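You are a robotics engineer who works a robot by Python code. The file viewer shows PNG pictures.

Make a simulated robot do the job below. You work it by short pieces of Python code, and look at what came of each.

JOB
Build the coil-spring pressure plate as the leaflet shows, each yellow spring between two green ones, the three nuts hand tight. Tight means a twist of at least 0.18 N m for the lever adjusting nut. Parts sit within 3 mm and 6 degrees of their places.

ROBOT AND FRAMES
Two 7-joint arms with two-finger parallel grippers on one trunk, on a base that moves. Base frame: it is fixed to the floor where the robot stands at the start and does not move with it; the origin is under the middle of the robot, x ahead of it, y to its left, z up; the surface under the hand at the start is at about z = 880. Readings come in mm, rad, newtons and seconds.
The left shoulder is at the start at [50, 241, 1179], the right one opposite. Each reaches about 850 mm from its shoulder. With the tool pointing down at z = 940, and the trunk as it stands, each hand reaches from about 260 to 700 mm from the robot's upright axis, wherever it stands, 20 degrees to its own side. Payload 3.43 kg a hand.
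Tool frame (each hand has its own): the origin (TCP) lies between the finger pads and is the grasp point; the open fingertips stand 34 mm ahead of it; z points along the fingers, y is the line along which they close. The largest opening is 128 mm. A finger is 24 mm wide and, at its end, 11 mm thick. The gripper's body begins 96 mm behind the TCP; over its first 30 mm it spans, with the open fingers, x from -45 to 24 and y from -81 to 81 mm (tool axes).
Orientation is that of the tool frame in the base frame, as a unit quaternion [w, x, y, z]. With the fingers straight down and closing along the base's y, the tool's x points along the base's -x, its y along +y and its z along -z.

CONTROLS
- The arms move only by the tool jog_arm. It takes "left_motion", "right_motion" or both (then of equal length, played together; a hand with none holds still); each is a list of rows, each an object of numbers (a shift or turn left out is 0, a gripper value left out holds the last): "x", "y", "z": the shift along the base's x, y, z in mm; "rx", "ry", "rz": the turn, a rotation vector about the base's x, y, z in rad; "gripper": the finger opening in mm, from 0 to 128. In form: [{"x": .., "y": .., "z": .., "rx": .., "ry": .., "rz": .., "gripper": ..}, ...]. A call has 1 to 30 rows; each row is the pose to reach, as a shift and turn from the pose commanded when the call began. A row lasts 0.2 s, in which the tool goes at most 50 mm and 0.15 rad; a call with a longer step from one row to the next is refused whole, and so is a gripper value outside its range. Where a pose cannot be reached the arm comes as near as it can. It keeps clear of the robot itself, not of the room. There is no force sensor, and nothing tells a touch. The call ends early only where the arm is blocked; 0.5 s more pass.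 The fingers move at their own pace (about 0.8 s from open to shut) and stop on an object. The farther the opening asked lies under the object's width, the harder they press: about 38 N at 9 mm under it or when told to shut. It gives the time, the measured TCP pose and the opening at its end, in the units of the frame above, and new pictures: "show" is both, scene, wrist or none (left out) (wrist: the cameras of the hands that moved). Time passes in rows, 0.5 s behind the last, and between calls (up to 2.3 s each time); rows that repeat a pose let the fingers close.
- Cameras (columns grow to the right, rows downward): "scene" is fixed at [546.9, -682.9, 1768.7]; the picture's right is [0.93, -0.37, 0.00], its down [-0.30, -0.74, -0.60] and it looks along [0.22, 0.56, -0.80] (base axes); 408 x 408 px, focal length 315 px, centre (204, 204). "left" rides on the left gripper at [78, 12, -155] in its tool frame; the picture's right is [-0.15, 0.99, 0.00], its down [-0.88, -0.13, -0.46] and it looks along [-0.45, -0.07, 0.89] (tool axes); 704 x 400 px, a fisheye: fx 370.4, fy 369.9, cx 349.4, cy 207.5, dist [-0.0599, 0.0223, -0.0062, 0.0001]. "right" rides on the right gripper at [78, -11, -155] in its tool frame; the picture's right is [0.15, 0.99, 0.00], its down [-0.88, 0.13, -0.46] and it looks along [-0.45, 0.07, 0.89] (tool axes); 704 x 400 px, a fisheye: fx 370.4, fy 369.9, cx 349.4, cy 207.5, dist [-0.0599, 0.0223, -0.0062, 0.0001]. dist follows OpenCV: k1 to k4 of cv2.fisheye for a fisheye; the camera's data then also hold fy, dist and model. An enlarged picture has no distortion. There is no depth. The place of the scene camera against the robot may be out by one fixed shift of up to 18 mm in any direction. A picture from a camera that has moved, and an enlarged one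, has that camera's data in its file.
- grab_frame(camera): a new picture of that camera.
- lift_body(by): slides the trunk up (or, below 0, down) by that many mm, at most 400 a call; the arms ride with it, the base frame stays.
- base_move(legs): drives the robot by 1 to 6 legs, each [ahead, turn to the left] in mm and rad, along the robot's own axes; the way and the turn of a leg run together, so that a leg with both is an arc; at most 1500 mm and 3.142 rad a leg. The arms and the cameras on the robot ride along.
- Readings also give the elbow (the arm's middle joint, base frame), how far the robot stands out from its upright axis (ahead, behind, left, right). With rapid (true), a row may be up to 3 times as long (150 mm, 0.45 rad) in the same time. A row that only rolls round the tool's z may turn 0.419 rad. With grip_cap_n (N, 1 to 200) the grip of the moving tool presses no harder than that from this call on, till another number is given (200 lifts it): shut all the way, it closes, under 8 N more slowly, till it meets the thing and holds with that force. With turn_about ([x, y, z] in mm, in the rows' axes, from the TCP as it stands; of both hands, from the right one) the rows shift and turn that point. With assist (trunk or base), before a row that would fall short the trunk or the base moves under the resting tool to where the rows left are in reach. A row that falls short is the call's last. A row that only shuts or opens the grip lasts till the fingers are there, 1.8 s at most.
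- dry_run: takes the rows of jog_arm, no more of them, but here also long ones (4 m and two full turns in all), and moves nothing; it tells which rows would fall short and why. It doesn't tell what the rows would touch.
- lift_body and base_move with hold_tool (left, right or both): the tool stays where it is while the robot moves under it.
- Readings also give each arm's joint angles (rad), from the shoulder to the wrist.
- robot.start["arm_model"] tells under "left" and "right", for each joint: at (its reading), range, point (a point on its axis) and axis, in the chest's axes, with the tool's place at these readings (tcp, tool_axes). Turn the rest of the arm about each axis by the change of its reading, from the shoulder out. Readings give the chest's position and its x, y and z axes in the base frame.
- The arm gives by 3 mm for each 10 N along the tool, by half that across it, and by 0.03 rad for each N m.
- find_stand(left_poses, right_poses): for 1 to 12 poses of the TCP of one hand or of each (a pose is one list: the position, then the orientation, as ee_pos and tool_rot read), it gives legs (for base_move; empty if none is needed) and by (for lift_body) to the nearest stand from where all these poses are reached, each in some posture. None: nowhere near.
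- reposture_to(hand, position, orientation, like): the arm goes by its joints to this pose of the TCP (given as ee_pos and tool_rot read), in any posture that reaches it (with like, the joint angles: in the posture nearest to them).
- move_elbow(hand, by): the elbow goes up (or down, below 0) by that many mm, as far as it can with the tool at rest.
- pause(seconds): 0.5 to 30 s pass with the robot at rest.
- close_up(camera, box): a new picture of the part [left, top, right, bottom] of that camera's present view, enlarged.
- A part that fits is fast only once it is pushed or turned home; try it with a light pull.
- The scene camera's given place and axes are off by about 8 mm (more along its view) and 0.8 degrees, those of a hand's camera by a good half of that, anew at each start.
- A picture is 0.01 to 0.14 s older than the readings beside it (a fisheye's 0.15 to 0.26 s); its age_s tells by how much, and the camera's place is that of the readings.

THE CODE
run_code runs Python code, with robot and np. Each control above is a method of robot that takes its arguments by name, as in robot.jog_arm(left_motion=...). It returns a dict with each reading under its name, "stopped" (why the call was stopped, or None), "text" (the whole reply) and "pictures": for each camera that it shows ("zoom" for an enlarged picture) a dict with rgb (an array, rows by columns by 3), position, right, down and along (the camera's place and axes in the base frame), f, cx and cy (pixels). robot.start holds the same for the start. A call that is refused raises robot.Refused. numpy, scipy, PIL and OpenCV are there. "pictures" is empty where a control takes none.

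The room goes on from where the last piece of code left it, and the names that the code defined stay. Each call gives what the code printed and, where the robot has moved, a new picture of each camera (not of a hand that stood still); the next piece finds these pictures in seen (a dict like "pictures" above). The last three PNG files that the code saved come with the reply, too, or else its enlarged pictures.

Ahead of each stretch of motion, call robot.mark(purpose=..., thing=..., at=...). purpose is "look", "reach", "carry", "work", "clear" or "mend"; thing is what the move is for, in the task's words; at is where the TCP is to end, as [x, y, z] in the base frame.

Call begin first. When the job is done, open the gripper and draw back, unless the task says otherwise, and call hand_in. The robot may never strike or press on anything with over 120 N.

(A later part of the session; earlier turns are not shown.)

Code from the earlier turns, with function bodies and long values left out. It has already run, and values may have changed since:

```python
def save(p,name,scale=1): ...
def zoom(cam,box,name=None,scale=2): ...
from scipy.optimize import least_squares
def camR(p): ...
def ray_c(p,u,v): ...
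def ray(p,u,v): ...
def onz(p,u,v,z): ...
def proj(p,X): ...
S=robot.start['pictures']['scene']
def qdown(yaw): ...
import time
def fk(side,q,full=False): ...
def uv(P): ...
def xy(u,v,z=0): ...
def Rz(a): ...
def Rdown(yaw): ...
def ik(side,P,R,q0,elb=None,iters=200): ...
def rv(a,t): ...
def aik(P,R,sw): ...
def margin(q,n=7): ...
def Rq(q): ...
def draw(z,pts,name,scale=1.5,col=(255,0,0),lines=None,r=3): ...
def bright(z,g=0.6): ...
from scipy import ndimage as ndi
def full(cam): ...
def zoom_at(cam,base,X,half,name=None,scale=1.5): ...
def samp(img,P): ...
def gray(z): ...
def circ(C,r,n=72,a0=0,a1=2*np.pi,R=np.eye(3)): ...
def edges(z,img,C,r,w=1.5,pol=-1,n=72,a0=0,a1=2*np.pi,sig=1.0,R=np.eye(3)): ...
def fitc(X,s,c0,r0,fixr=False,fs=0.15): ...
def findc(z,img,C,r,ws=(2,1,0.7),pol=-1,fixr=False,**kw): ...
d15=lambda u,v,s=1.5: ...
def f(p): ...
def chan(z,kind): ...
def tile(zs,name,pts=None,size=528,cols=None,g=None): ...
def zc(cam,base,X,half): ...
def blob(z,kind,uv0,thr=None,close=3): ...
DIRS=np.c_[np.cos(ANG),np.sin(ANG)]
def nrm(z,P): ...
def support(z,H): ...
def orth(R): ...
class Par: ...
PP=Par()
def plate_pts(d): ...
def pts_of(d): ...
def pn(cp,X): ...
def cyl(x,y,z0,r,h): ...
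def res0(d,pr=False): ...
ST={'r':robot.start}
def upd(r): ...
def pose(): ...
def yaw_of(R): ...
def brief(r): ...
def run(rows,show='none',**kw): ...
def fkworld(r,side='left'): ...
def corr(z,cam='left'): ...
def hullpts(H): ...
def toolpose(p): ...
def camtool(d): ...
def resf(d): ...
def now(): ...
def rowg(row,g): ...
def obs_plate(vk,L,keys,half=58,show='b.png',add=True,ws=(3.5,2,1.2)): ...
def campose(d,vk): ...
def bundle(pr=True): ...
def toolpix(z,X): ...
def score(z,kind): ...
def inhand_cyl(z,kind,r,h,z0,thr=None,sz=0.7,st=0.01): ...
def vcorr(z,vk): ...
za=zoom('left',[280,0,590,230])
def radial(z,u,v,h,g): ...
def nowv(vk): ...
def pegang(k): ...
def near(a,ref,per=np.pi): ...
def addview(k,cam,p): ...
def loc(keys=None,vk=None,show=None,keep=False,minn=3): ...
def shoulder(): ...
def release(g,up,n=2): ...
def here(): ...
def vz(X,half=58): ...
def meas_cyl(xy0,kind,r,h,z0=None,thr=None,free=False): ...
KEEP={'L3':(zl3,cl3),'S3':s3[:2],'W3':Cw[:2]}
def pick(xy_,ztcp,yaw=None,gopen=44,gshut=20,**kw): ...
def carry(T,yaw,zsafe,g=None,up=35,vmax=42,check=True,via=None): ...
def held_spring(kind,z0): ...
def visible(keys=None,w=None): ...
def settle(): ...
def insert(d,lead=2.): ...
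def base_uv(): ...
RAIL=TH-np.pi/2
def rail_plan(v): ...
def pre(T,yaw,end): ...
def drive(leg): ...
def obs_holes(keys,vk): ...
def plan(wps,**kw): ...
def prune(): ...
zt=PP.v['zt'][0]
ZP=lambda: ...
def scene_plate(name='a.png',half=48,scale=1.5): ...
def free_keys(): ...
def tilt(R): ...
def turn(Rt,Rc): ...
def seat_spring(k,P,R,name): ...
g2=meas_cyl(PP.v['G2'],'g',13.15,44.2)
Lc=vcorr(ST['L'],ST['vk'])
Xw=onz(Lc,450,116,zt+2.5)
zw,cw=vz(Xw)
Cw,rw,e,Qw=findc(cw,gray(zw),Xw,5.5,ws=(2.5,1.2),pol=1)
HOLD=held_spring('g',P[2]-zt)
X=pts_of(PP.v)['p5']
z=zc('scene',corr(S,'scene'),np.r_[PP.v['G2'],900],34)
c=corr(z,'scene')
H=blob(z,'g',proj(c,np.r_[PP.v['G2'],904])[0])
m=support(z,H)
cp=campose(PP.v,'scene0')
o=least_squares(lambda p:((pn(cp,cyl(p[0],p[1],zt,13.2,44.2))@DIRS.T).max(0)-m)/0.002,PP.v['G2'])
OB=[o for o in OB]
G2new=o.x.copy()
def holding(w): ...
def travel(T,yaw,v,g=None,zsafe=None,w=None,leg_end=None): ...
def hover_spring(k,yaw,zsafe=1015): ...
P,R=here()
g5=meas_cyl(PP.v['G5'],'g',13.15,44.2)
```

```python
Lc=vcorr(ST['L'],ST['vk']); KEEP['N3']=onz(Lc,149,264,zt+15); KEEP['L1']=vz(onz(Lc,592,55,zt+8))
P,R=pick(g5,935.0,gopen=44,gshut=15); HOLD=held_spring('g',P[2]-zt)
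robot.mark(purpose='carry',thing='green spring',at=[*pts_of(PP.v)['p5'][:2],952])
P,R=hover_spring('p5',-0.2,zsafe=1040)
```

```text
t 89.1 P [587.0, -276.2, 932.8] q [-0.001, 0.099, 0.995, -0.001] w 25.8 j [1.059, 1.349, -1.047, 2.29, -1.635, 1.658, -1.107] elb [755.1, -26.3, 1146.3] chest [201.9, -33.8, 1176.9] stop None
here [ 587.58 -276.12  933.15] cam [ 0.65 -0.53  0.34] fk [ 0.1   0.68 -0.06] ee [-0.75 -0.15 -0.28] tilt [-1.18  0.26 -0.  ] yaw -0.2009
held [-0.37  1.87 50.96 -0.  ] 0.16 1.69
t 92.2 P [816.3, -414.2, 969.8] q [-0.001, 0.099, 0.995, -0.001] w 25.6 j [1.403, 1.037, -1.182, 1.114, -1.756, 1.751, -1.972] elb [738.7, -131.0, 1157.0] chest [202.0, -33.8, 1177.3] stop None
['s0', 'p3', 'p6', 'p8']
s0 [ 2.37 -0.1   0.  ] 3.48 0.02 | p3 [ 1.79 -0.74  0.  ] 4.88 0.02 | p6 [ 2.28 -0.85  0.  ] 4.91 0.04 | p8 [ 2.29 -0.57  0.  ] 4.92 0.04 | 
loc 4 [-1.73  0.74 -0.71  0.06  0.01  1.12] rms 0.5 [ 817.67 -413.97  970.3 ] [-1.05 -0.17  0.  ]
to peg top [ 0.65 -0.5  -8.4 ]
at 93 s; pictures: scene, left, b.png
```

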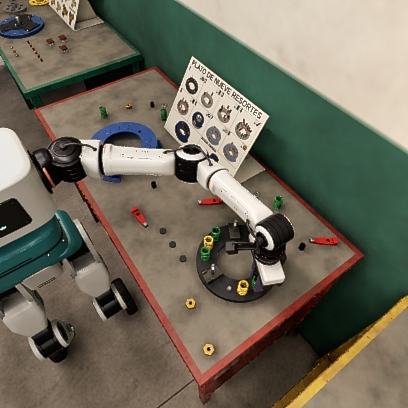

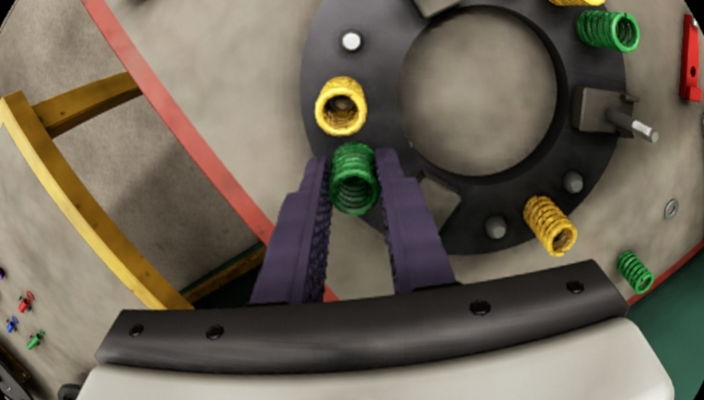

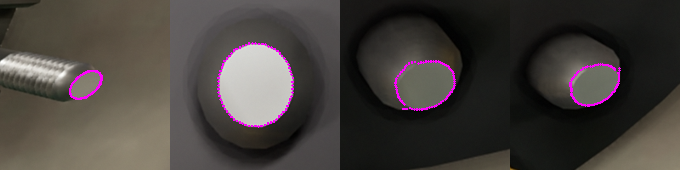

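```python
HOLD=held_spring('g',HOLD[2]); print(pts_of(PP.v)['p5']-(P+R@HOLD))
P,R=seat_spring('p5',P,R,'green spring')
def arc_plan(v,e1):
    u0,v0,h=base_uv(); e=h-RAIL; L=(v0-v)/np.cos((e+e1)/2); return [float(L),float(e1-e)],np.array([u0+L*np.sin((e+e1)/2),v,RAIL+e1])
le=arc_plan(530,0.13); print(le)
robot.mark(purpose='reach',thing='green spring',at=[*PP.v['G1'],934])
P,R=travel(np.r_[PP.v['G1'],1025],0.0,530,leg_end=le)
g1=meas_cyl(PP.v['G1'],'g',13.15,44.2); z=scene_plate()
```

```text
held [-0.41  0.13 51.18 -0.  ] 0.25 2.87
[ 0.96  1.22 -8.18]
insert [  0.96   1.22 -19.78]
t 93.8 P [818.3, -414.0, 951.0] q [0.0, 0.1, 0.995, -0.002] w 25.6 j [1.363, 1.049, -1.185, 1.121, -1.751, 1.707, -1.977] elb [736.5, -123.9, 1149.6] chest [201.7, -33.8, 1177.3] stop None
here [ 819.28 -412.9   951.22] cam [ 0.68  0.38 -0.09] fk [0.47 0.79 0.23] ee [-1.15 -1.17 -0.15] tilt [-3.02  1.64 -0.  ] yaw -0.1994
left to go [-0.56  0.24 -0.7 ]
held [-0.47  0.11 51.33 -0.  ] 0.24 1.91
t 94.6 P [819.6, -412.1, 949.5] q [0.0, 0.1, 0.995, -0.002] w 42.7 j [1.36, 1.051, -1.185, 1.121, -1.752, 1.702, -1.979] elb [739.4, -124.5, 1147.0] chest [201.8, -33.7, 1177.2] stop None
here [ 821.04 -411.89  949.68] cam [ 1.57  0.02 -0.27] fk [0.04 0.26 0.38] ee [-1.61 -0.28 -0.11] tilt [-3.67 -0.54  0.  ] yaw -0.1986
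([-612.2757006802357, 0.1254392506445846], array([146.76, 530.  ,  -1.2 ]))
leg [-612.2757006802357, 0.1254392506445846] from [ 743.57 -133.79 1025.  ] -0.1254392506445845
t 97.4 P [742.4, -132.7, 1025.5] q [0.001, 0.062, 0.998, 0.001] w 42.7 j [1.438, 2.019, -1.183, 2.149, -1.375, 1.765, -1.782] elb [696.9, 160.4, 1197.8] chest [201.9, -33.8, 1177.4] stop None
t 101.1 P [570.8, 504.0, 1025.3] q [-0.001, 0.007, 1.0, -0.001] w 42.7 j [1.44, 2.021, -1.185, 2.145, -1.372, 1.761, -1.787] elb [492.0, 787.5, 1201.8] chest [19.9, 538.7, 1177.7] stop None
base [147.9  518.38   0.12] None
here [ 570.84  503.2  1025.79] cam [1.69 0.13 0.38] fk [-1.39 -0.94  0.03] ee [-0.3   0.8  -0.41] tilt [-1.21  0.3  -0.  ] yaw -0.014
cyl [563.75 516.9 ] moved [-2.31 -1.28] res 0.16 0.45
at 102 s; pictures: scene, right, left, a.png
```

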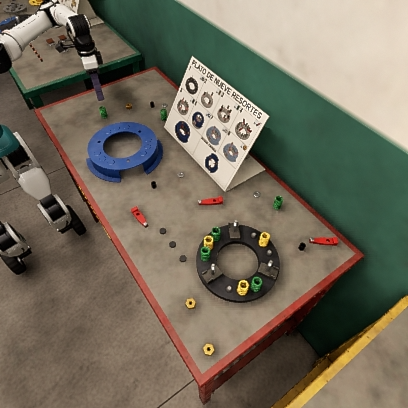

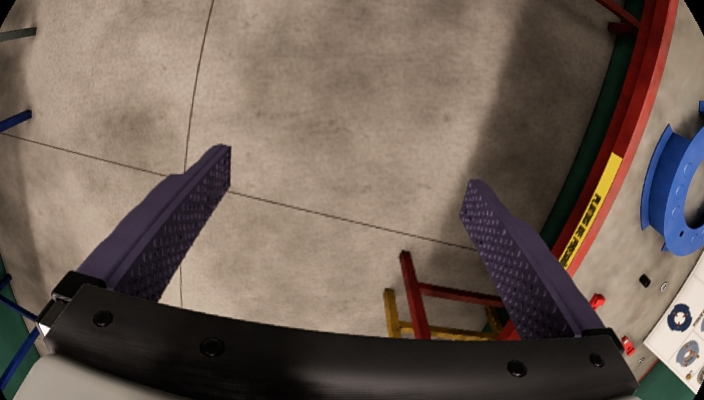

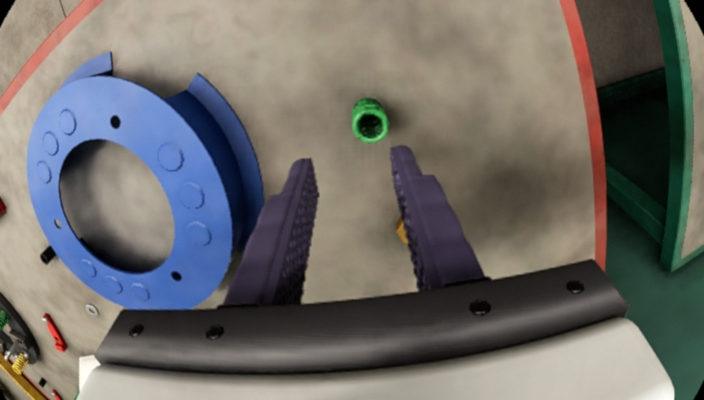

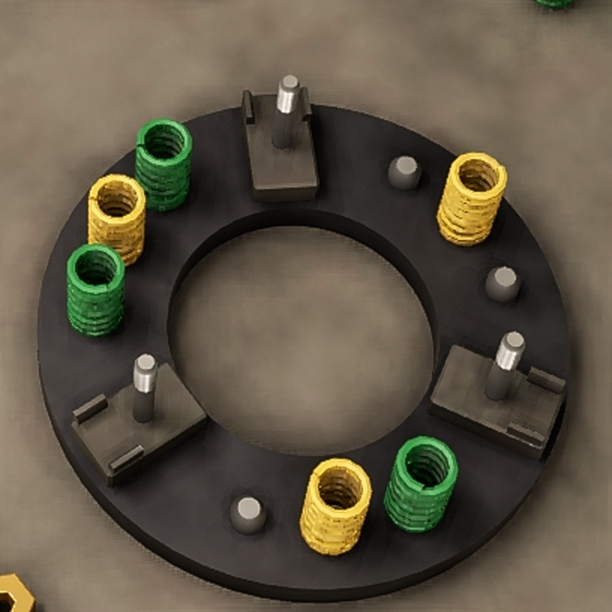

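```python
OB.append((ST['vk'],'cyl','G1',ST['m'])); obs_holes(['h0','h2'],ST['vk'])
zk=zoom('left',[0,30,290,320]); KEEP['cov2']=(zk,vcorr(zk,ST['vk']))
P,R=pick(g1,935.0,gopen=43,gshut=15); z0=P[2]-zt
X=pts_of(PP.v)['p3']; robot.mark(purpose='carry',thing='green spring',at=[X[0],X[1],952])
P,R=travel(np.r_[X[:2],1040],-0.3,-80,w=25.8,leg_end=arc_plan(-80,0.0)); HOLD=held_spring('g',z0)
P,R=hover_spring('p3',-0.3,zsafe=970)
```

```text
h0 [-2.43 -0.44  0.  ] 6.01 0.04
h2 [-2.58 -0.56  0.  ] 6.02 0.02
t 103.9 P [564.1, 519.2, 933.6] q [-0.001, 0.007, 1.0, -0.001] w 25.3 j [1.382, 2.105, -1.485, 2.227, -1.539, 1.449, -1.817] elb [476.0, 806.0, 1203.3] chest [19.8, 538.7, 1177.2] stop None
here [563.64 518.35 934.44] cam [1.32 0.32 0.97] fk [-1.63 -1.07 -0.2 ] ee [ 0.31  0.75 -0.76] tilt [-3.47  0.19 -0.  ] yaw -0.0127
leg [599.455684667847, -0.11839099580342949] from [ 610.05  249.56 1040.  ] -0.18160900419657056
t 106.7 P [610.2, 248.4, 1039.1] q [-0.001, 0.088, 0.996, 0.0] w 25.3 j [1.457, 1.1, -1.079, 1.419, -1.684, 1.944, -1.822] elb [573.6, 525.2, 1170.8] chest [21.3, 540.2, 1177.2] stop None
t 110.3 P [760.5, -405.7, 1039.4] q [-0.001, 0.144, 0.99, -0.001] w 25.3 j [1.456, 1.101, -1.079, 1.421, -1.684, 1.944, -1.82] elb [751.8, -126.3, 1164.9] chest [207.6, -50.5, 1175.7] stop None
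base [189.55 -98.59   0.01] None
here [ 762.04 -406.21 1039.79] cam [ 1.57 -0.59 -0.01] fk [-1.16 -0.17 -0.07] ee [-0.42  0.76  0.09] tilt [-3.19  1.45 -0.  ] yaw -0.2884
held [-0.94  0.13 52.1   0.  ] 0.45 17.17
t 112.1 P [746.4, -392.0, 969.4] q [-0.001, 0.148, 0.989, -0.002] w 25.3 j [1.288, 1.187, -1.107, 1.574, -1.676, 1.77, -1.765] elb [755.2, -96.9, 1145.0] chest [207.3, -51.2, 1176.2] stop None
['s0', 's1', 'p8']
s0 [-0.48 -1.01  0.  ] 3.18 0.1 | BAD s1 [-0.09 -0.83  0.  ] 3.46 0.02 | p8 [-0.82 -0.91  0.  ] 5.2 0.09 | 
loc 2 [-0.18  0.72  0.68  0.14 -0.43 -0.77] rms 0.27 [ 747.71 -391.64  971.18] [-1.21  0.23  0.  ]
to peg top [ 0.39  1.07 -8.14]
at 113 s; pictures: scene, right, left, b.png
```

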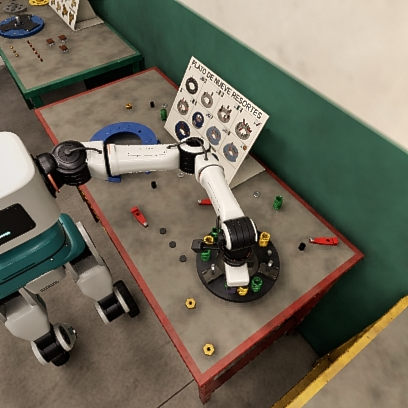

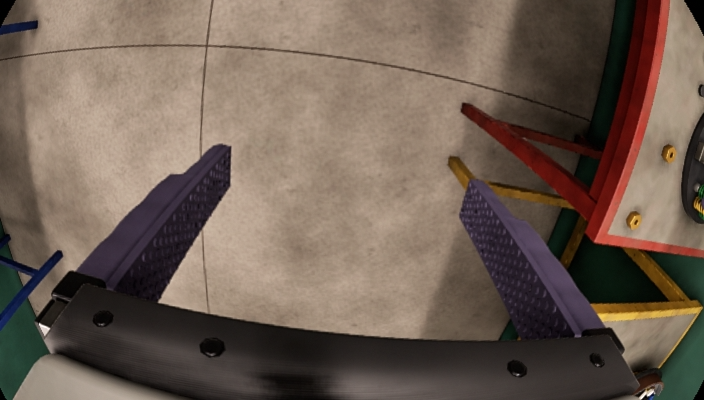

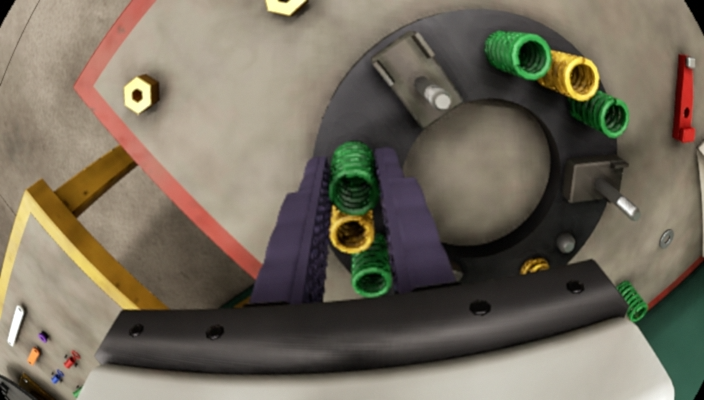

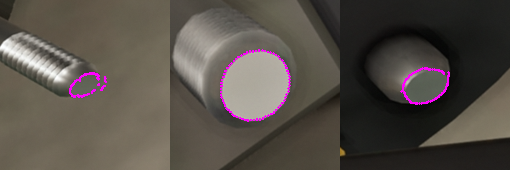

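```python
PP.add('rim',[63.7,126.3])
def rim_obs(z,c,w=3.0):
    """silhouette points of the plate against the table"""
    out=[]; img=ndi.gaussian_filter(z['rgb'].astype(float),(0.8,0.8,0)); g=img.mean(2); x0,y0=PP.v['plate'][:2]; cam=c['position']; Hh,Ww=g.shape
    for kind,Rr in ((0,PP.v['rim'][0]),(1,PP.v['rim'][1])):
        for a in np.linspace(0,2*np.pi,90 if kind==0 else 150,endpoint=False):
            e=np.array([np.cos(a),np.sin(a)]); out_side=(cam[:2]-[x0,y0])@e>Rr
            zz_=(zt if out_side else ZP()) if kind==1 else (ZP() if out_side else zt)
            rs=np.linspace(Rr-w-2,Rr+w+2,81)*1.; rs=rs if kind==1 else rs[::-1]   # from plate to table
            Q=proj(c,np.c_[x0+rs*e[0],y0+rs*e[1],rs*0+zz_])
            if Q.min()<2 or Q[:,0].max()>Ww-3 or Q[:,1].max()>Hh-3: continue
            I=samp(g,Q); gr=np.gradient(ndi.gaussian_filter1d(I,1.5)); k=14+gr[14:-14].argmax()
            a1=np.array([samp(img[...,j],Q[k+8:k+14]).mean() for j in range(3)]); a0=np.array([samp(img[...,j],Q[k-13:k-7]).mean() for j in range(3)])
            tab=a1.mean()>45 and 0.02<(a1[0]-a1[2])/a1.mean()<0.42 and abs(a1[1]-(a1[0]*.6+a1[2]*.4))/a1.mean()<0.08
            pl=a0.mean()<0.72*a1.mean() and abs(a0[0]-a0[2])<0.25*a0.mean()+5 and abs(a0[1]-a0.mean())<0.1*a0.mean()+2
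            if tab and pl and 14<k<66:
                den=gr[k-1]-2*gr[k]+gr[k+1]; t=k+(0.5*(gr[k-1]-gr[k+1])/den if den<0 else 0)
                q=Q[k]+(Q[k+1]-Q[k])*(t-k); out.append((kind,*nrm(z,q)[0],*q))
    return np.array(out)
def rim_res(d,cp,O):
    if len(O)==0: return np.zeros(0)
    D=np.c_[O[:,1:3]/cp[2],np.ones(len(O))]@cp[1].T; zt_=d['zt'][0]; rr=[]
    for zz_ in (zt_,zt_+d['pm'][2]-11.6):
        X=cp[0]+D*((zz_-cp[0][2])/D[:,2:]); rr.append(np.hypot(X[:,0]-d['plate'][0],X[:,1]-d['plate'][1]))
    return np.where(O[:,0]==0,np.maximum(*rr)-d['rim'][0],np.minimum(*rr)-d['rim'][1])
O=rim_obs(za,vcorr(za,'left3')); e=rim_res(PP.v,campose(PP.v,'left3'),O)
for k in (0,1): m=O[:,0]==k; print(k,m.sum(),np.median(e[m]),np.median(np.abs(e[m]-np.median(e[m])))); PP.v['rim'][k]+=np.median(e[m])
RIMO=[('left3',O)]
def plate_zoom():
    c=corr(ST['L']); Q=proj(c,circ([*PP.v['plate'][:2],zt+10],132)); l,t=np.maximum(Q.min(0),0); r_,b=np.minimum(Q.max(0),[704,300])
    return zoom('left',[l,t,r_,b])
def loc(keys=None,show=None,rim=True):
    P,R=here(); L=ST['L']; vk=ST['vk']; keys=free_keys() if keys is None else keys
    out=obs_plate(vk,L,keys,add=False,show=None) if keys else []; Pn=pts_of(PP.v)
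    z=plate_zoom(); O=np.zeros((0,5))
    for w in ((3.5,1.5) if rim else (0,)):
        if rim: O=rim_obs(z,vcorr(z,vk),w)
        f=lambda d:np.concatenate([(pn(campose(d,vk),Pn[k])[0]-m)/0.0006 for _,_,k,m in out]+[rim_res(d,campose(d,vk),O)/0.35])
        PP.solve(f,free=['n_'+vk])
    P2,R2=nowv(vk); e=f(PP.v); n=2*len(out)
    print('loc pts',len(out),'res',e[:n],'rim',len(O),np.round(np.median(np.abs(e[n:]))*.35,2) if rim else '','n',PP.v['n_'+vk],'sd',PP.sd['n_'+vk][:3],'P',P2,'tilt',tilt(R2)*1e3)
    ST['out']=out; ST['O']=O; ST['zp']=z
    if show: draw(z,O[:,3:],show,1,r=1)
    return P2,R2
P,R=loc(['s1'],show='a.png'); HOLD=held_spring('g',z0); print(pts_of(PP.v)['p3']-(P+R@HOLD))
```

```text
0 29 -0.5267457704404421 0.06934180664428169
1 37 -1.7385748524816194 0.1594071013381324
here [ 746.87 -392.18  969.81] cam [ 0.98 -0.15  0.67] fk [-0.34  0.22 -0.43] ee [-0.65 -0.07 -0.23] tilt [-1.36  0.66 -0.  ] yaw -0.297
s1 [-0.09 -0.83  0.  ] 3.46 0.02 | 
loc pts 1 res [-0.72 -2.54] rim 55 0.13 n [-0.08  0.82 -0.37  0.23 -3.   -0.22] sd [0.19 0.18 0.19] P [ 748.24 -391.48  970.31] tilt [-1.13 -2.34  0.  ]
held [-0.77  0.11 52.13  0.  ] 0.23 3.16
[-0.11  0.88 -7.23]
at 113 s; pictures: a.png
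```

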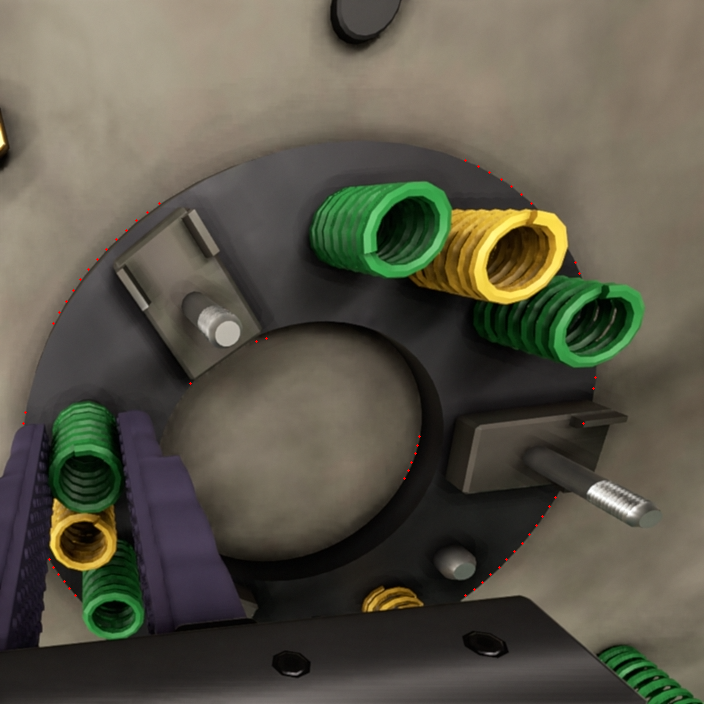

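```python
P,R=seat_spring('p3',P,R,'green spring')
robot.mark(purpose='mend',thing='green spring',at=[*G2new,935])
P,R=travel(xy(790,215,1025),-0.37,350)
r=carry(np.r_[G2new,995],-0.37,1015); settle(); P,R=here()
g2=meas_cyl(G2new,'g',13.15,44.2); z=scene_plate()
```

```text
insert [ -0.11   0.88 -18.83]
t 114.1 P [747.0, -390.0, 950.6] q [0.0, 0.148, 0.989, -0.003] w 25.3 j [1.25, 1.201, -1.117, 1.588, -1.686, 1.723, -1.763] elb [756.5, -89.3, 1145.3] chest [207.3, -51.3, 1176.2] stop None
here [ 747.6  -389.85  951.67] cam [ 0.82 -0.15  0.83] fk [-0.04  0.35  0.16] ee [-0.78 -0.2  -1.  ] tilt [-2.74 -1.91  0.  ] yaw -0.2977
left to go [ 0.56 -0.67 -0.19]
held [-0.82  0.02 52.23  0.  ] 0.23 2.43
t 114.8 P [747.0, -389.8, 950.5] q [0.0, 0.148, 0.989, -0.002] w 41.4 j [1.25, 1.201, -1.117, 1.588, -1.686, 1.723, -1.763] elb [756.5, -89.3, 1145.3] chest [207.2, -51.2, 1176.1] stop None
here [ 747.55 -389.71  951.57] cam [ 0.81 -0.15  0.74] fk [-0.08  0.29  0.25] ee [-0.73 -0.14 -1.  ] tilt [-2.47 -2.19  0.  ] yaw -0.2978
leg [-449.1735298382872, -0.004326606979035691] from [ 825.7   -35.51 1025.  ] -0.36567339302096435
t 118.0 P [824.2, -35.1, 1025.4] q [-0.002, 0.182, 0.983, -0.001] w 41.4 j [1.405, 2.293, -1.257, 1.929, -1.395, 1.71, -2.52] elb [643.6, 198.8, 1215.8] chest [207.3, -51.4, 1178.8] stop None
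t 120.8 P [715.8, 385.3, 1024.8] q [-0.003, 0.18, 0.984, 0.0] w 41.4 j [1.403, 2.293, -1.255, 1.93, -1.395, 1.71, -2.52] elb [534.7, 620.7, 1213.7] chest [100.2, 368.0, 1179.0] stop None
base [185.14 333.45   0.01] None
here [ 716.05  386.21 1024.99] cam [1.73 0.53 0.41] fk [-1.3  -0.58  0.1 ] ee [-0.43  0.04 -0.52] tilt [-0.13  4.02 -0.  ] yaw -0.3647
t 122.7 P [800.5, 409.7, 994.0] q [-0.004, 0.181, 0.983, 0.0] w 41.4 j [1.374, 2.162, -1.354, 1.562, -1.457, 1.628, -2.772] elb [567.1, 596.5, 1213.4] chest [99.4, 369.2, 1176.0] stop None
here [801.11 409.73 993.91] cam [1.23 0.01 0.4 ] fk [-0.44 -0.14 -0.87] ee [-0.79  0.13  0.47] tilt [-0.34  4.17 -0.  ] yaw -0.373
cyl [800.35 408.91] moved [-1.57 -1.55] res 0.17 0.6
at 123 s; pictures: scene, right, left, a.png
```

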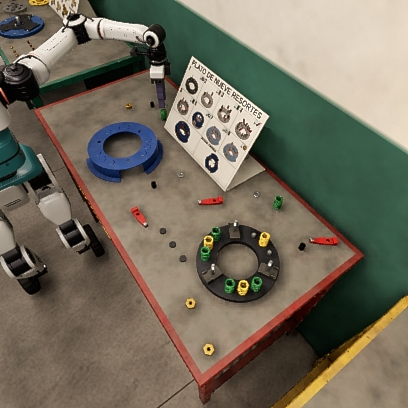

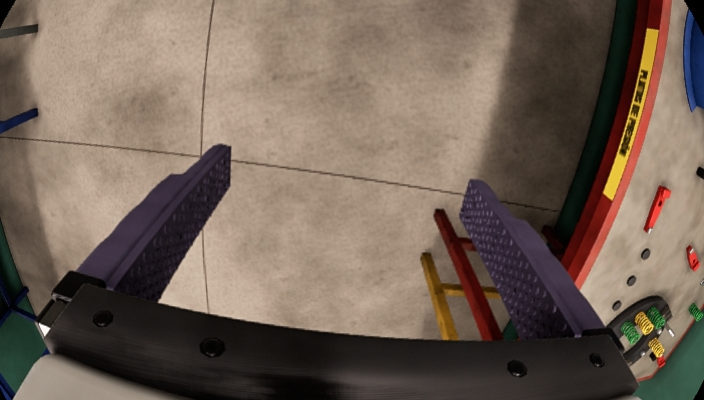

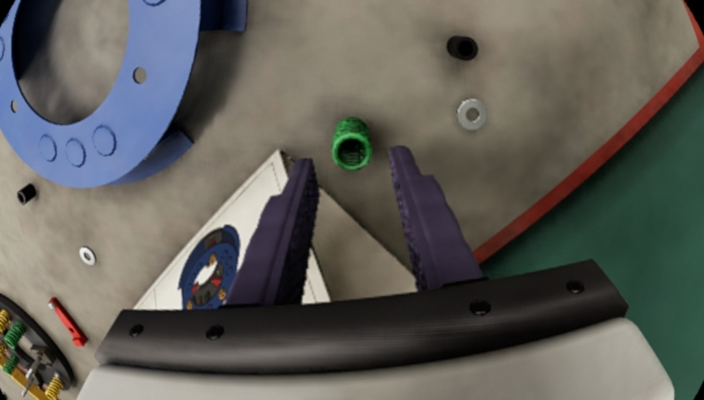

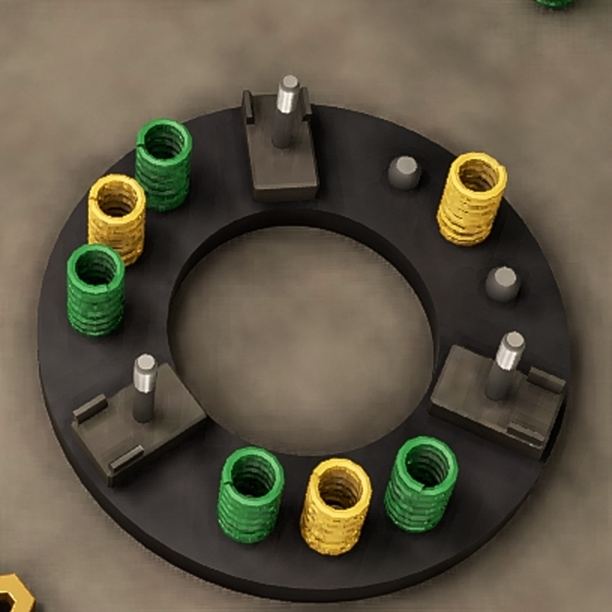

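```python
P,R=pick(g2,934.0,gopen=41,gshut=14); z0=P[2]-zt
X=pts_of(PP.v)['p8']; robot.mark(purpose='carry',thing='green spring',at=[X[0],X[1],952])
P,R=travel(np.r_[X[:2],1040],-0.72,-200,w=25.8); HOLD=held_spring('g',z0)
def hover_spring(k,yaw,zsafe=1015):
    X=pts_of(PP.v)[k]; T=np.r_[X[:2],X[2]+7]-Rdown(yaw)@HOLD
    carry(T,yaw,zsafe); holding(25.8); settle(); now()
    P,R=loc(show='b.png'); HOLD[:]=held_spring('g',HOLD[2]); print('to peg top',X-(P+R@HOLD)); return P,R
P,R=hover_spring('p8',-0.72,zsafe=970)
```

```text
t 125.3 P [799.3, 409.8, 934.4] q [-0.004, 0.184, 0.983, 0.0] w 25.4 j [1.419, 2.161, -1.552, 1.585, -1.484, 1.466, -2.777] elb [566.0, 596.5, 1200.1] chest [98.0, 369.0, 1178.0] stop None
here [799.66 410.96 935.22] cam [1.9  1.28 0.75] fk [-1.36 -0.08 -0.  ] ee [-0.54 -1.2  -0.75] tilt [ 0.88  4.   -0.  ] yaw -0.373
leg [534.9457844059228, -0.014785852696015867] from [ 763.67  269.33 1040.  ] -0.7052141473039844
t 127.5 P [764.8, 266.5, 1039.2] q [-0.001, 0.346, 0.938, 0.0] w 25.4 j [1.26, 1.868, -1.045, 1.639, -1.463, 1.792, -2.721] elb [616.7, 521.5, 1208.5] chest [99.6, 368.7, 1177.0] stop None
t 130.8 P [895.2, -272.8, 1039.1] q [-0.001, 0.352, 0.936, -0.001] w 25.4 j [1.262, 1.869, -1.045, 1.639, -1.461, 1.792, -2.721] elb [756.5, -15.9, 1205.7] chest [232.8, -160.8, 1175.8] stop None
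base [ 187.69 -211.72   -0.  ] None
here [ 895.67 -273.18 1040.42] cam [ 0.57 -0.46  0.65] fk [-0.22  0.36  0.59] ee [-0.35  0.1  -1.24] tilt [-1.76  2.24 -0.  ] yaw -0.7188
held [-2.    0.18 53.02 -0.  ] 0.23 2.67
t 132.5 P [890.7, -259.0, 972.0] q [-0.002, 0.352, 0.936, -0.001] w 25.4 j [1.216, 1.951, -1.257, 1.724, -1.443, 1.536, -2.737] elb [744.0, 3.1, 1216.2] chest [232.8, -160.6, 1176.6] stop None
here [ 891.27 -258.86  972.42] cam [ 1.22 -0.74  0.56] fk [-0.47  0.76 -0.72] ee [-0.75 -0.02  0.16] tilt [1.24 0.46 0.  ] yaw -0.7193
s0 [ 0.6  -1.25  0.  ] 3.49 0.02 | s1 [ 0.04 -1.86  0.  ] 3.52 0.02 | 
loc pts 2 res [16.52 -4.2   0.24 -2.61] rim 33 0.29 n [-2.01  0.14 -2.36 -3.32 -3.03 -0.94] sd [0.29 0.25 0.18] P [ 890.92 -260.04  970.98] tilt [-2.09 -2.57 -0.  ]
held [-1.95  0.17 53.06  0.  ] 0.21 2.79
to peg top [-0.66  1.85 -6.98]
at 133 s; pictures: scene, right, left, b.png
```

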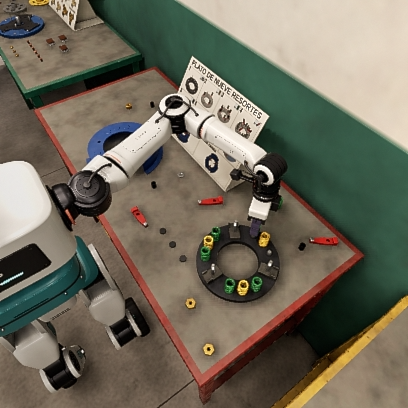

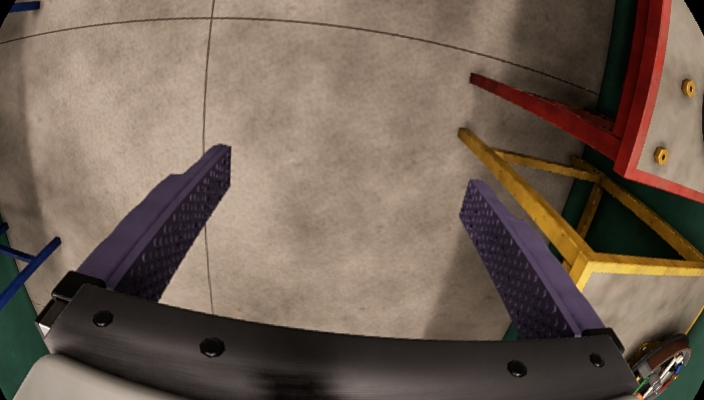

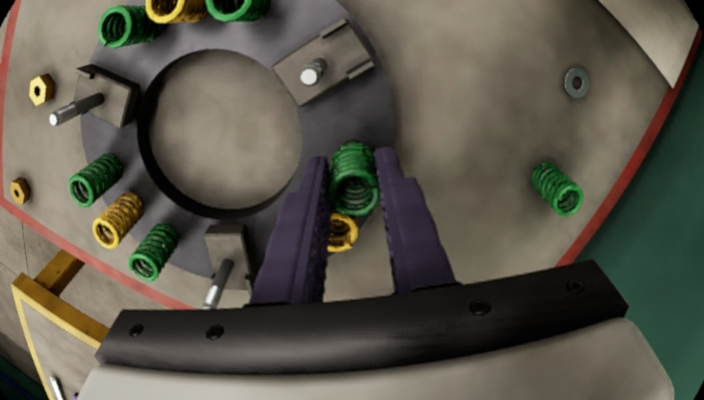

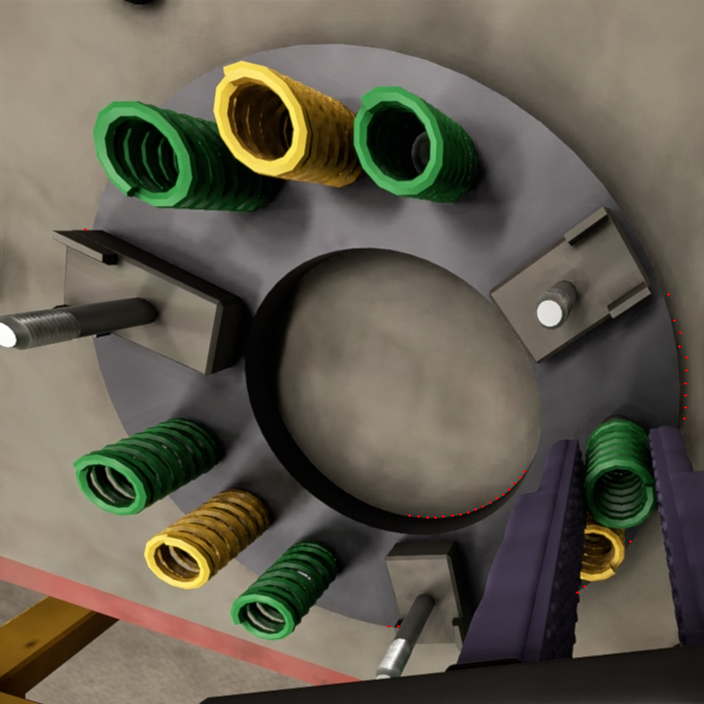

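```python
def rim_obs(z,c,w=3.0):
    out=[]; img=ndi.gaussian_filter(z['rgb'].astype(float),(0.9,0.9,0)); mean=img.mean(2); ch=(img[...,0]-img[...,2])/(mean+6); gch=(img[...,1]-(img[...,0]+img[...,2])/2)/(mean+6)
    x0,y0=PP.v['plate'][:2]; cam=c['position']; Hh,Ww=mean.shape
    for kind,Rr in ((0,PP.v['rim'][0]),(1,PP.v['rim'][1])):
        for a in np.linspace(0,2*np.pi,90 if kind==0 else 150,endpoint=False):
            e=np.array([np.cos(a),np.sin(a)]); out_side=(cam[:2]-[x0,y0])@e>Rr
            zz_=(zt if out_side else ZP()) if kind==1 else (ZP() if out_side else zt)
            if zz_==zt: continue      # only the upper edges; the lower ones lie in shadow
            rs=np.linspace(Rr-w-2,Rr+w+2,81)*1.; rs=rs if kind==1 else rs[::-1]
            Q=np.mean([proj(c,np.c_[x0+rs*np.cos(a+da),y0+rs*np.sin(a+da),rs*0+zz_]) for da in (0,)],0)
            if Q.min()<4 or Q[:,0].max()>Ww-5 or Q[:,1].max()>Hh-5: continue
            Qs=[proj(c,np.c_[x0+rs*np.cos(a+da/Rr),y0+rs*np.sin(a+da/Rr),rs*0+zz_]) for da in (-1,-.5,0,.5,1)]
            I=np.mean([samp(ch,q) for q in Qs],0); G=np.mean([samp(gch,q) for q in Qs],0); M=np.mean([samp(mean,q) for q in Qs],0)
            gr=np.gradient(ndi.gaussian_filter1d(I,2.5)); k=14+gr[14:-14].argmax()
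            i1,i0=I[k+8:k+14].mean(),I[k-13:k-7].mean()
            if 0.13<i1<0.45 and -0.16<i0<0.07 and np.abs(G[k-13:k+14]).max()<0.09 and M[k-13:k+14].min()>18 and 14<k<66:
                den=gr[k-1]-2*gr[k]+gr[k+1]; t=k+(0.5*(gr[k-1]-gr[k+1])/den if den<0 else 0)
                q=Q[k]+(Q[k+1]-Q[k])*(t-k); out.append((kind,*nrm(z,q)[0],*q))
    return np.array(out).reshape(-1,5)
O=rim_obs(za,vcorr(za,'left3')); e=rim_res(PP.v,campose(PP.v,'left3'),O)
for k in (0,1): m=O[:,0]==k; print(k,m.sum(),np.median(e[m]),np.median(np.abs(e[m]-np.median(e[m]))))
draw(za,O[:,3:],'a.png',1,r=1)
P,R=loc(['s0','s1'],rim=False); print(pts_of(PP.v)['p8']-(P+R@HOLD))
z=ST['zp']; O2=rim_obs(z,vcorr(z,ST['vk'])); e=rim_res(PP.v,campose(PP.v,ST['vk']),O2); draw(z,O2[:,3:],'b.png',1,r=1)
print(e[O2[:,0]==0],e[O2[:,0]==1])
```

```text
0 9 0.5426777420475517 0.07319555892961915
1 111 0.1228372923878851 0.2902018752413227
here [ 891.27 -258.86  972.42] cam [ 1.22 -0.74  0.56] fk [-0.47  0.76 -0.72] ee [-0.75 -0.02  0.16] tilt [1.24 0.46 0.  ] yaw -0.7193
s0 [ 0.6  -1.25  0.  ] 3.49 0.02 | s1 [ 0.04 -1.86  0.  ] 3.53 0.03 | 
loc pts 2 res [-0.04 -0.02  0.07 -0.14] rim 0  n [-0.59  1.04 -0.76  0.49  0.01 -0.3 ] sd [0.21 0.2  0.26] P [ 891.88 -258.49  972.19] tilt [1.73 0.47 0.  ]
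[-1.47  0.1  -8.19]
[1.15 0.87 0.83 0.99 0.86 0.85 1.01 0.9  0.93 1.03 0.84 0.74 0.77 0.59 0.68 0.69 0.59 0.6  0.53 0.5  0.5  0.55] [-0.16  0.51  0.58  0.49  0.62  0.62  0.66  0.66  0.61  0.82  0.6   0.61  0.43  0.3   0.34  0.37  0.45  0.55  0.62  0.74  0.87  0.68  0.81  0.81  0.74  0.9
  0.76  0.77  0.84  0.71  0.76  0.75  0.67  0.79  0.65  0.64  0.65  0.57  0.65  0.6   0.54  0.66  0.52  0.52  0.55  0.44  0.34  0.48  0.32  0.27  0.06  0.14
  0.01 -0.08 -0.45 -0.59 -0.39 -0.56 -0.6  -0.53 -0.77 -0.73 -0.75 -0.89 -0.83 -0.82 -0.88 -1.62 -1.56 -1.58 -1.62 -1.45 -1.65 -1.25 -2.89]
at 133 s; pictures: a.png, b.png
```

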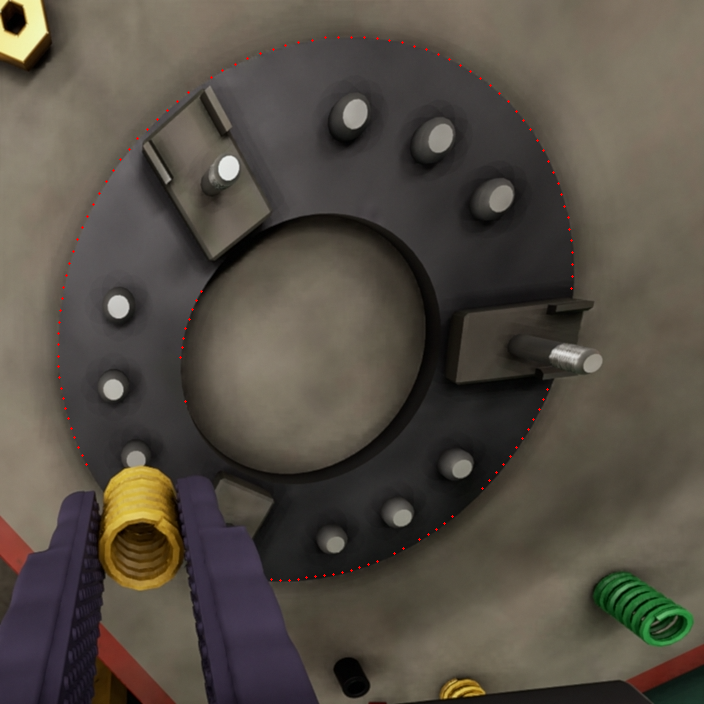

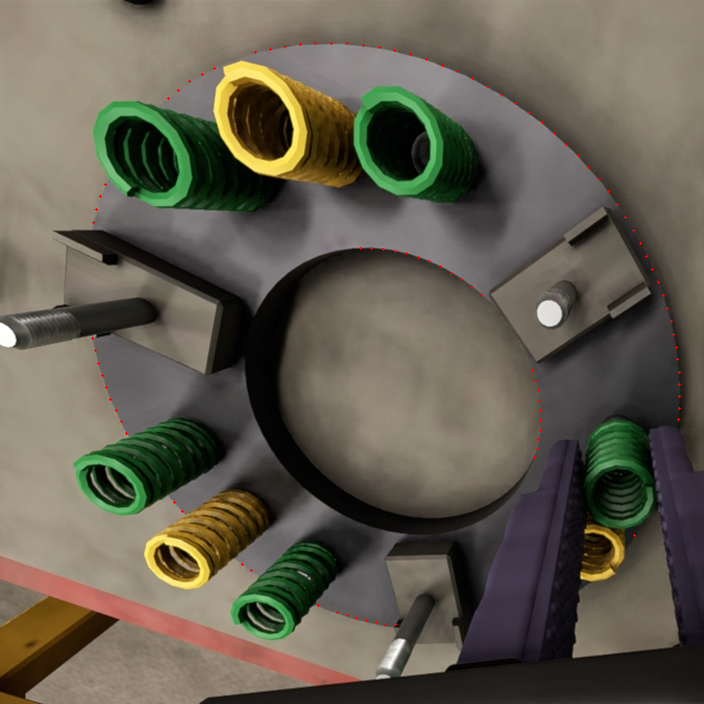

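```python
PP.add('rim',[64,125,16.5])
def rim_res(d,cp,O):
    if len(O)==0: return np.zeros(0)
    D=np.c_[O[:,1:3]/cp[2],np.ones(len(O))]@cp[1].T; X=cp[0]+D*((d['zt'][0]+d['rim'][2]-cp[0][2])/D[:,2:])
    return np.hypot(X[:,0]-d['plate'][0],X[:,1]-d['plate'][1])-np.where(O[:,0]==0,d['rim'][0],d['rim'][1])
RIMO=[('left3',O),(ST['vk'],O2)]; OB.extend(ST['out'])
def bundle(pr=True,views=False):
    prune(); t=time.time()
    o=PP.solve(lambda d:np.concatenate([res0(d),resf(d)]+[rim_res(d,campose(d,v),O_)/0.5 for v,O_ in RIMO]),max_nfev=12)
    if pr:
        for k in PP.v:
            if views or not k.startswith('n_'): print(k,PP.v[k],PP.sd[k])
    print('cost',o.cost,time.time()-t)
bundle(views=True); zt=PP.v['zt'][0]
for v,O_ in RIMO: print(rim_res(PP.v,campose(PP.v,v),O_)[::3])
P,R=nowv(ST['vk']); HOLD=held_spring('g',935.22-zt); print(pts_of(PP.v)['p8']-(P+R@HOLD)); save(ST['zh'],'a.png',0.5)
```

```text
scene [ 8.73 -4.22 14.32 -7.62 -1.65 -9.34  1.91] [1.57 1.7  3.59 1.55 1.45 1.02 3.46]
left [ -1.95   1.62  -4.43 -13.13  -3.33  -3.94   0.55] [0.35 0.41 0.76 0.61 0.64 0.72 1.16]
right [ 0.09 -1.61  6.88  2.73  4.55  3.04  4.81] [0.66 0.85 1.42 1.58 0.9  0.7  3.17]
zt [882.52] [0.85]
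spring [13.19 44.12] [0.05 0.18]
plate [ 811.68 -315.48    1.27] [0.48 0.46 0.  ]
pm [98.07  0.38 28.5  92.   86.65] [0.1  0.   0.32 0.09 0.31]
cover [597.54 265.86   2.63  47.25] [0.48 0.45 0.   0.25]
W2 [764.98  80.25] [0.55 0.49]
Y1 [486.3  478.05] [0.58 0.6 ]
G1 [565.76 517.49] [0.58 0.59]
G2 [808.65 424.38] [0.66 0.55]
G3 [769.79  29.31] [0.49 0.46]
Y2 [664.26 -19.92] [0.45 0.43]
G4 [683.19 -79.12] [0.44 0.42]
G5 [ 588.64 -272.85] [0.51 0.48]
G6 [1026.05 -175.21] [0.64 0.57]
Y3 [1069.98 -278.52] [0.73 0.66]
fing [11.5   1.14  0.16 -0.09 -0.07] [0.12 0.15 0.33 0.33 0.49]
n_left0 [-0.03 -0.4   0.71 -1.61 -0.63 -0.42] [0.53 0.52 0.49 0.74 0.96 0.67]
n_left1 [ 0.72 -0.4   0.79  0.36 -0.05 -1.31] [0.66 0.69 0.58 1.68 1.52 1.19]
n_left2 [ 0.14  0.15 -0.76  0.1   0.46  0.09] [0.77 0.61 0.59 1.17 1.08 1.12]
n_left3 [ 0.96  1.51  0.58 -0.6  -1.43  1.58] [0.48 0.52 0.36 0.97 0.84 0.77]
n_left4 [0.33 0.58 0.12 0.61 0.93 2.08] [0.45 0.44 0.39 1.04 1.08 0.73]
n_v154 [ 0.53 -0.11  0.13 -0.08  2.74 -1.47] [0.43 0.43 0.39 1.01 1.03 0.72]
n_v193 [-0.56 -0.13  0.07 -0.16  0.6  -0.27] [0.72 0.76 0.87 1.81 1.82 1.92]
n_v240 [-0.25 -1.02 -0.   -0.15 -0.07 -1.21] [0.41 0.44 0.34 1.08 1.01 0.74]
n_v310 [-0.5   0.27  0.77 -1.   -0.14  1.04] [0.36 0.38 0.34 0.74 0.86 0.63]
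n_v364 [ 1.01 -1.53  0.27 -0.7   0.43  1.4 ] [0.36 0.39 0.33 0.75 0.91 0.62]
n_v470 [-1.09  0.46 -0.25  0.03  0.35 -0.03] [0.46 0.45 0.59 1.1  1.07 1.11]
n_v697 [ 0.74  1.02 -0.7   0.56 -0.11  0.3 ] [0.46 0.51 0.37 1.08 1.13 0.75]
n_v724 [-0.34 -0.65  0.02 -0.22  0.14 -0.11] [0.61 0.56 0.76 1.15 1.15 1.2 ]
n_v872 [-0.49  0.55  0.23  0.32  0.34  0.06] [0.53 0.49 0.77 1.14 1.14 1.19]
n_v1016 [0.25 0.3  0.24 0.09 0.29 0.59] [0.52 0.55 0.48 1.09 1.03 0.83]
rim [ 63.66 125.27  15.1 ] [0.12 0.17 0.4 ]
n_v1330 [-0.5   0.77 -0.59 -0.11 -1.57 -0.24] [0.45 0.45 0.35 0.88 0.83 0.73]
cost 102.17378531824923 15.325290441513062
[-0.18 -0.11  0.05  0.03 -0.24  0.35 -0.37 -0.23 -0.18  0.   -0.26  0.2   0.36  0.16  0.    0.05  0.01  0.01  0.08  0.07  0.    0.09 -0.   -0.06 -0.13 -0.07
  0.15  0.11  0.02 -0.1   0.01 -0.13 -0.16  0.13  0.16 -0.03 -0.13 -0.19 -0.69 -0.08]
[ 0.49  0.41  0.28  0.18 -0.17 -0.19 -0.25 -0.26  0.18  0.13  0.05 -0.01 -0.33 -0.13  0.17  0.11  0.09  0.06  0.06  0.08  0.15  0.24  0.21  0.29  0.21  0.2
  0.33  0.31  0.2   0.54 -0.16 -0.08 -1.58]
held [-1.86  0.18 52.78  0.  ] 0.18 2.84
[-1.43  0.11 -8.68]
at 133 s; pictures: a.png
```

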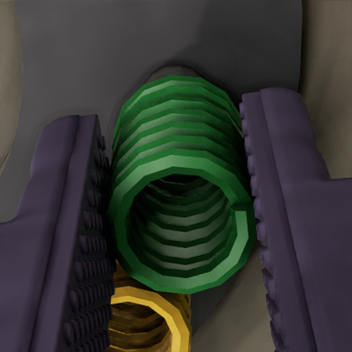

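```python
P,R=seat_spring('p8',P,R,'green spring')
robot.mark(purpose='reach',thing='green spring',at=[*PP.v['G6'],934])
r=carry(np.r_[PP.v['G6'],995],0.7,1012); settle(); P,R=here(); g6=meas_cyl(PP.v['G6'],'g',13.15,44.2); z=scene_plate()
```

```text
insert [ -1.43   0.11 -20.28]
t 134.3 P [889.0, -258.5, 953.0] q [-0.001, 0.352, 0.936, 0.0] w 25.4 j [1.201, 1.953, -1.306, 1.737, -1.449, 1.471, -2.73] elb [744.0, 3.1, 1216.2] chest [232.3, -161.6, 1176.2] stop None
here [ 889.57 -258.94  953.27] cam [ 1.21 -0.65  0.39] fk [-0.46  0.18 -0.19] ee [-0.75  0.47 -0.2 ] tilt [ 1.48 -1.63 -0.  ] yaw -0.7201
left to go [ 1.21  0.18 -1.07]
held [-1.91  0.14 52.86  0.  ] 0.19 2.91
t 135.2 P [888.5, -259.0, 950.0] q [-0.001, 0.352, 0.936, 0.0] w 41.5 j [1.199, 1.951, -1.311, 1.738, -1.45, 1.466, -2.73] elb [744.8, 2.6, 1215.6] chest [232.8, -161.7, 1176.0] stop None
here [ 888.9  -259.02  950.56] cam [0.61 0.08 0.81] fk [-0.03 -0.14 -0.32] ee [-0.58  0.06 -0.49] tilt [-0.46  0.41 -0.  ] yaw -0.7192
t 138.7 P [1027.1, -175.5, 994.4] q [-0.003, -0.341, 0.94, -0.002] w 41.5 j [1.15, 1.819, -1.143, 1.014, -1.489, 1.639, -1.892] elb [764.2, -34.2, 1211.0] chest [232.6, -161.5, 1177.3] stop None
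here [1028.17 -175.37  995.41] cam [1.77 0.29 1.42] fk [-0.63  0.31 -0.48] ee [-1.13 -0.6  -0.95] tilt [-5.82  1.4  -0.01] yaw 0.695
cyl [1024.64 -177.01] moved [-1.41 -1.8 ] res 0.17 0.77
at 139 s; pictures: scene, left, a.png
```

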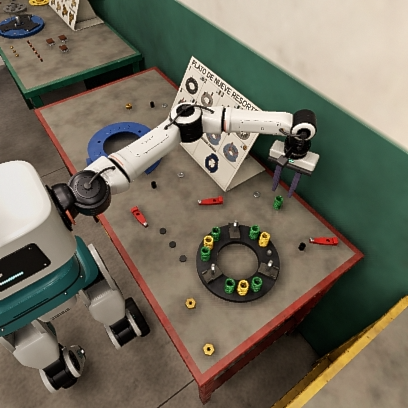

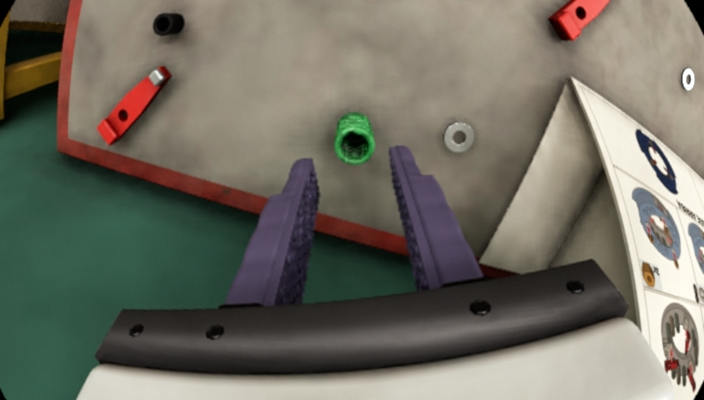

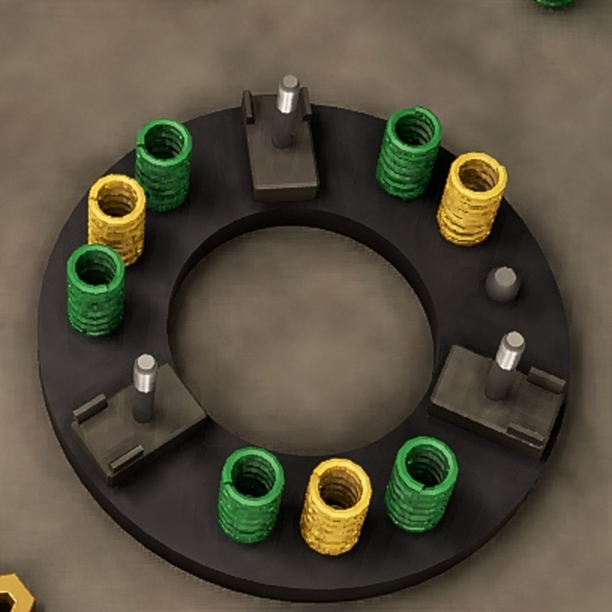

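```python
Lc=vcorr(ST['L'],ST['vk']); KEEP['L3b']=vz(onz(Lc,135,104,zt+8)); KEEP['W3z']=vz(np.r_[KEEP['W3'],zt]); KEEP['S3z']=vz(np.r_[KEEP['S3'],zt+10])
P,R=pick(g6,935.0,gopen=42,gshut=15); HOLD=np.array([0,0,P[2]-zt])
robot.mark(purpose='carry',thing='green spring',at=[*pts_of(PP.v)['p6'][:2],952])
P,R=hover_spring('p6',1.3,zsafe=1018)
```

```text
t 141.2 P [1021.8, -174.8, 935.1] q [-0.002, -0.34, 0.94, -0.001] w 25.6 j [1.204, 1.826, -1.401, 1.07, -1.395, 1.452, -1.873] elb [763.8, -27.7, 1204.0] chest [232.5, -160.9, 1178.4] stop None
here [1022.96 -175.41  934.86] cam [ 1.64 -0.33 -0.22] fk [-0.41 -0.11 -0.09] ee [-1.23  0.44  0.31] tilt [-5.17  1.86 -0.01] yaw 0.6942
t 143.9 P [906.0, -334.4, 969.9] q [0.001, -0.608, 0.794, 0.0] w 25.5 j [1.07, 1.707, -1.038, 1.543, -1.51, 1.607, -0.648] elb [774.5, -63.5, 1194.0] chest [233.7, -161.4, 1172.7] stop None
here [ 907.22 -334.4   970.61] cam [0.4  0.23 0.81] fk [ 0.68 -0.15 -0.37] ee [-1.08 -0.08 -0.45] tilt [ 2.38 -2.8   0.  ] yaw 1.3048
s1 [-0.38  0.36  0.  ] 3.49 0.05 | s2 [0.03 0.28 0.  ] 3.48 0.01 | 
loc pts 2 res [ 2.51  0.34 -1.45 -0.04] rim 75 0.13 n [-0.34 -0.05 -0.57 -0.54 -1.06 -0.03] sd [0.17 0.14 0.15] P [ 907.46 -334.3   970.85] tilt [ 1.84 -3.85  0.  ]
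held [-1.29 -0.   52.4   0.  ] 0.25 3.38
to peg top [ 0.43  1.52 -7.44]
at 144 s; pictures: scene, left, b.png
```

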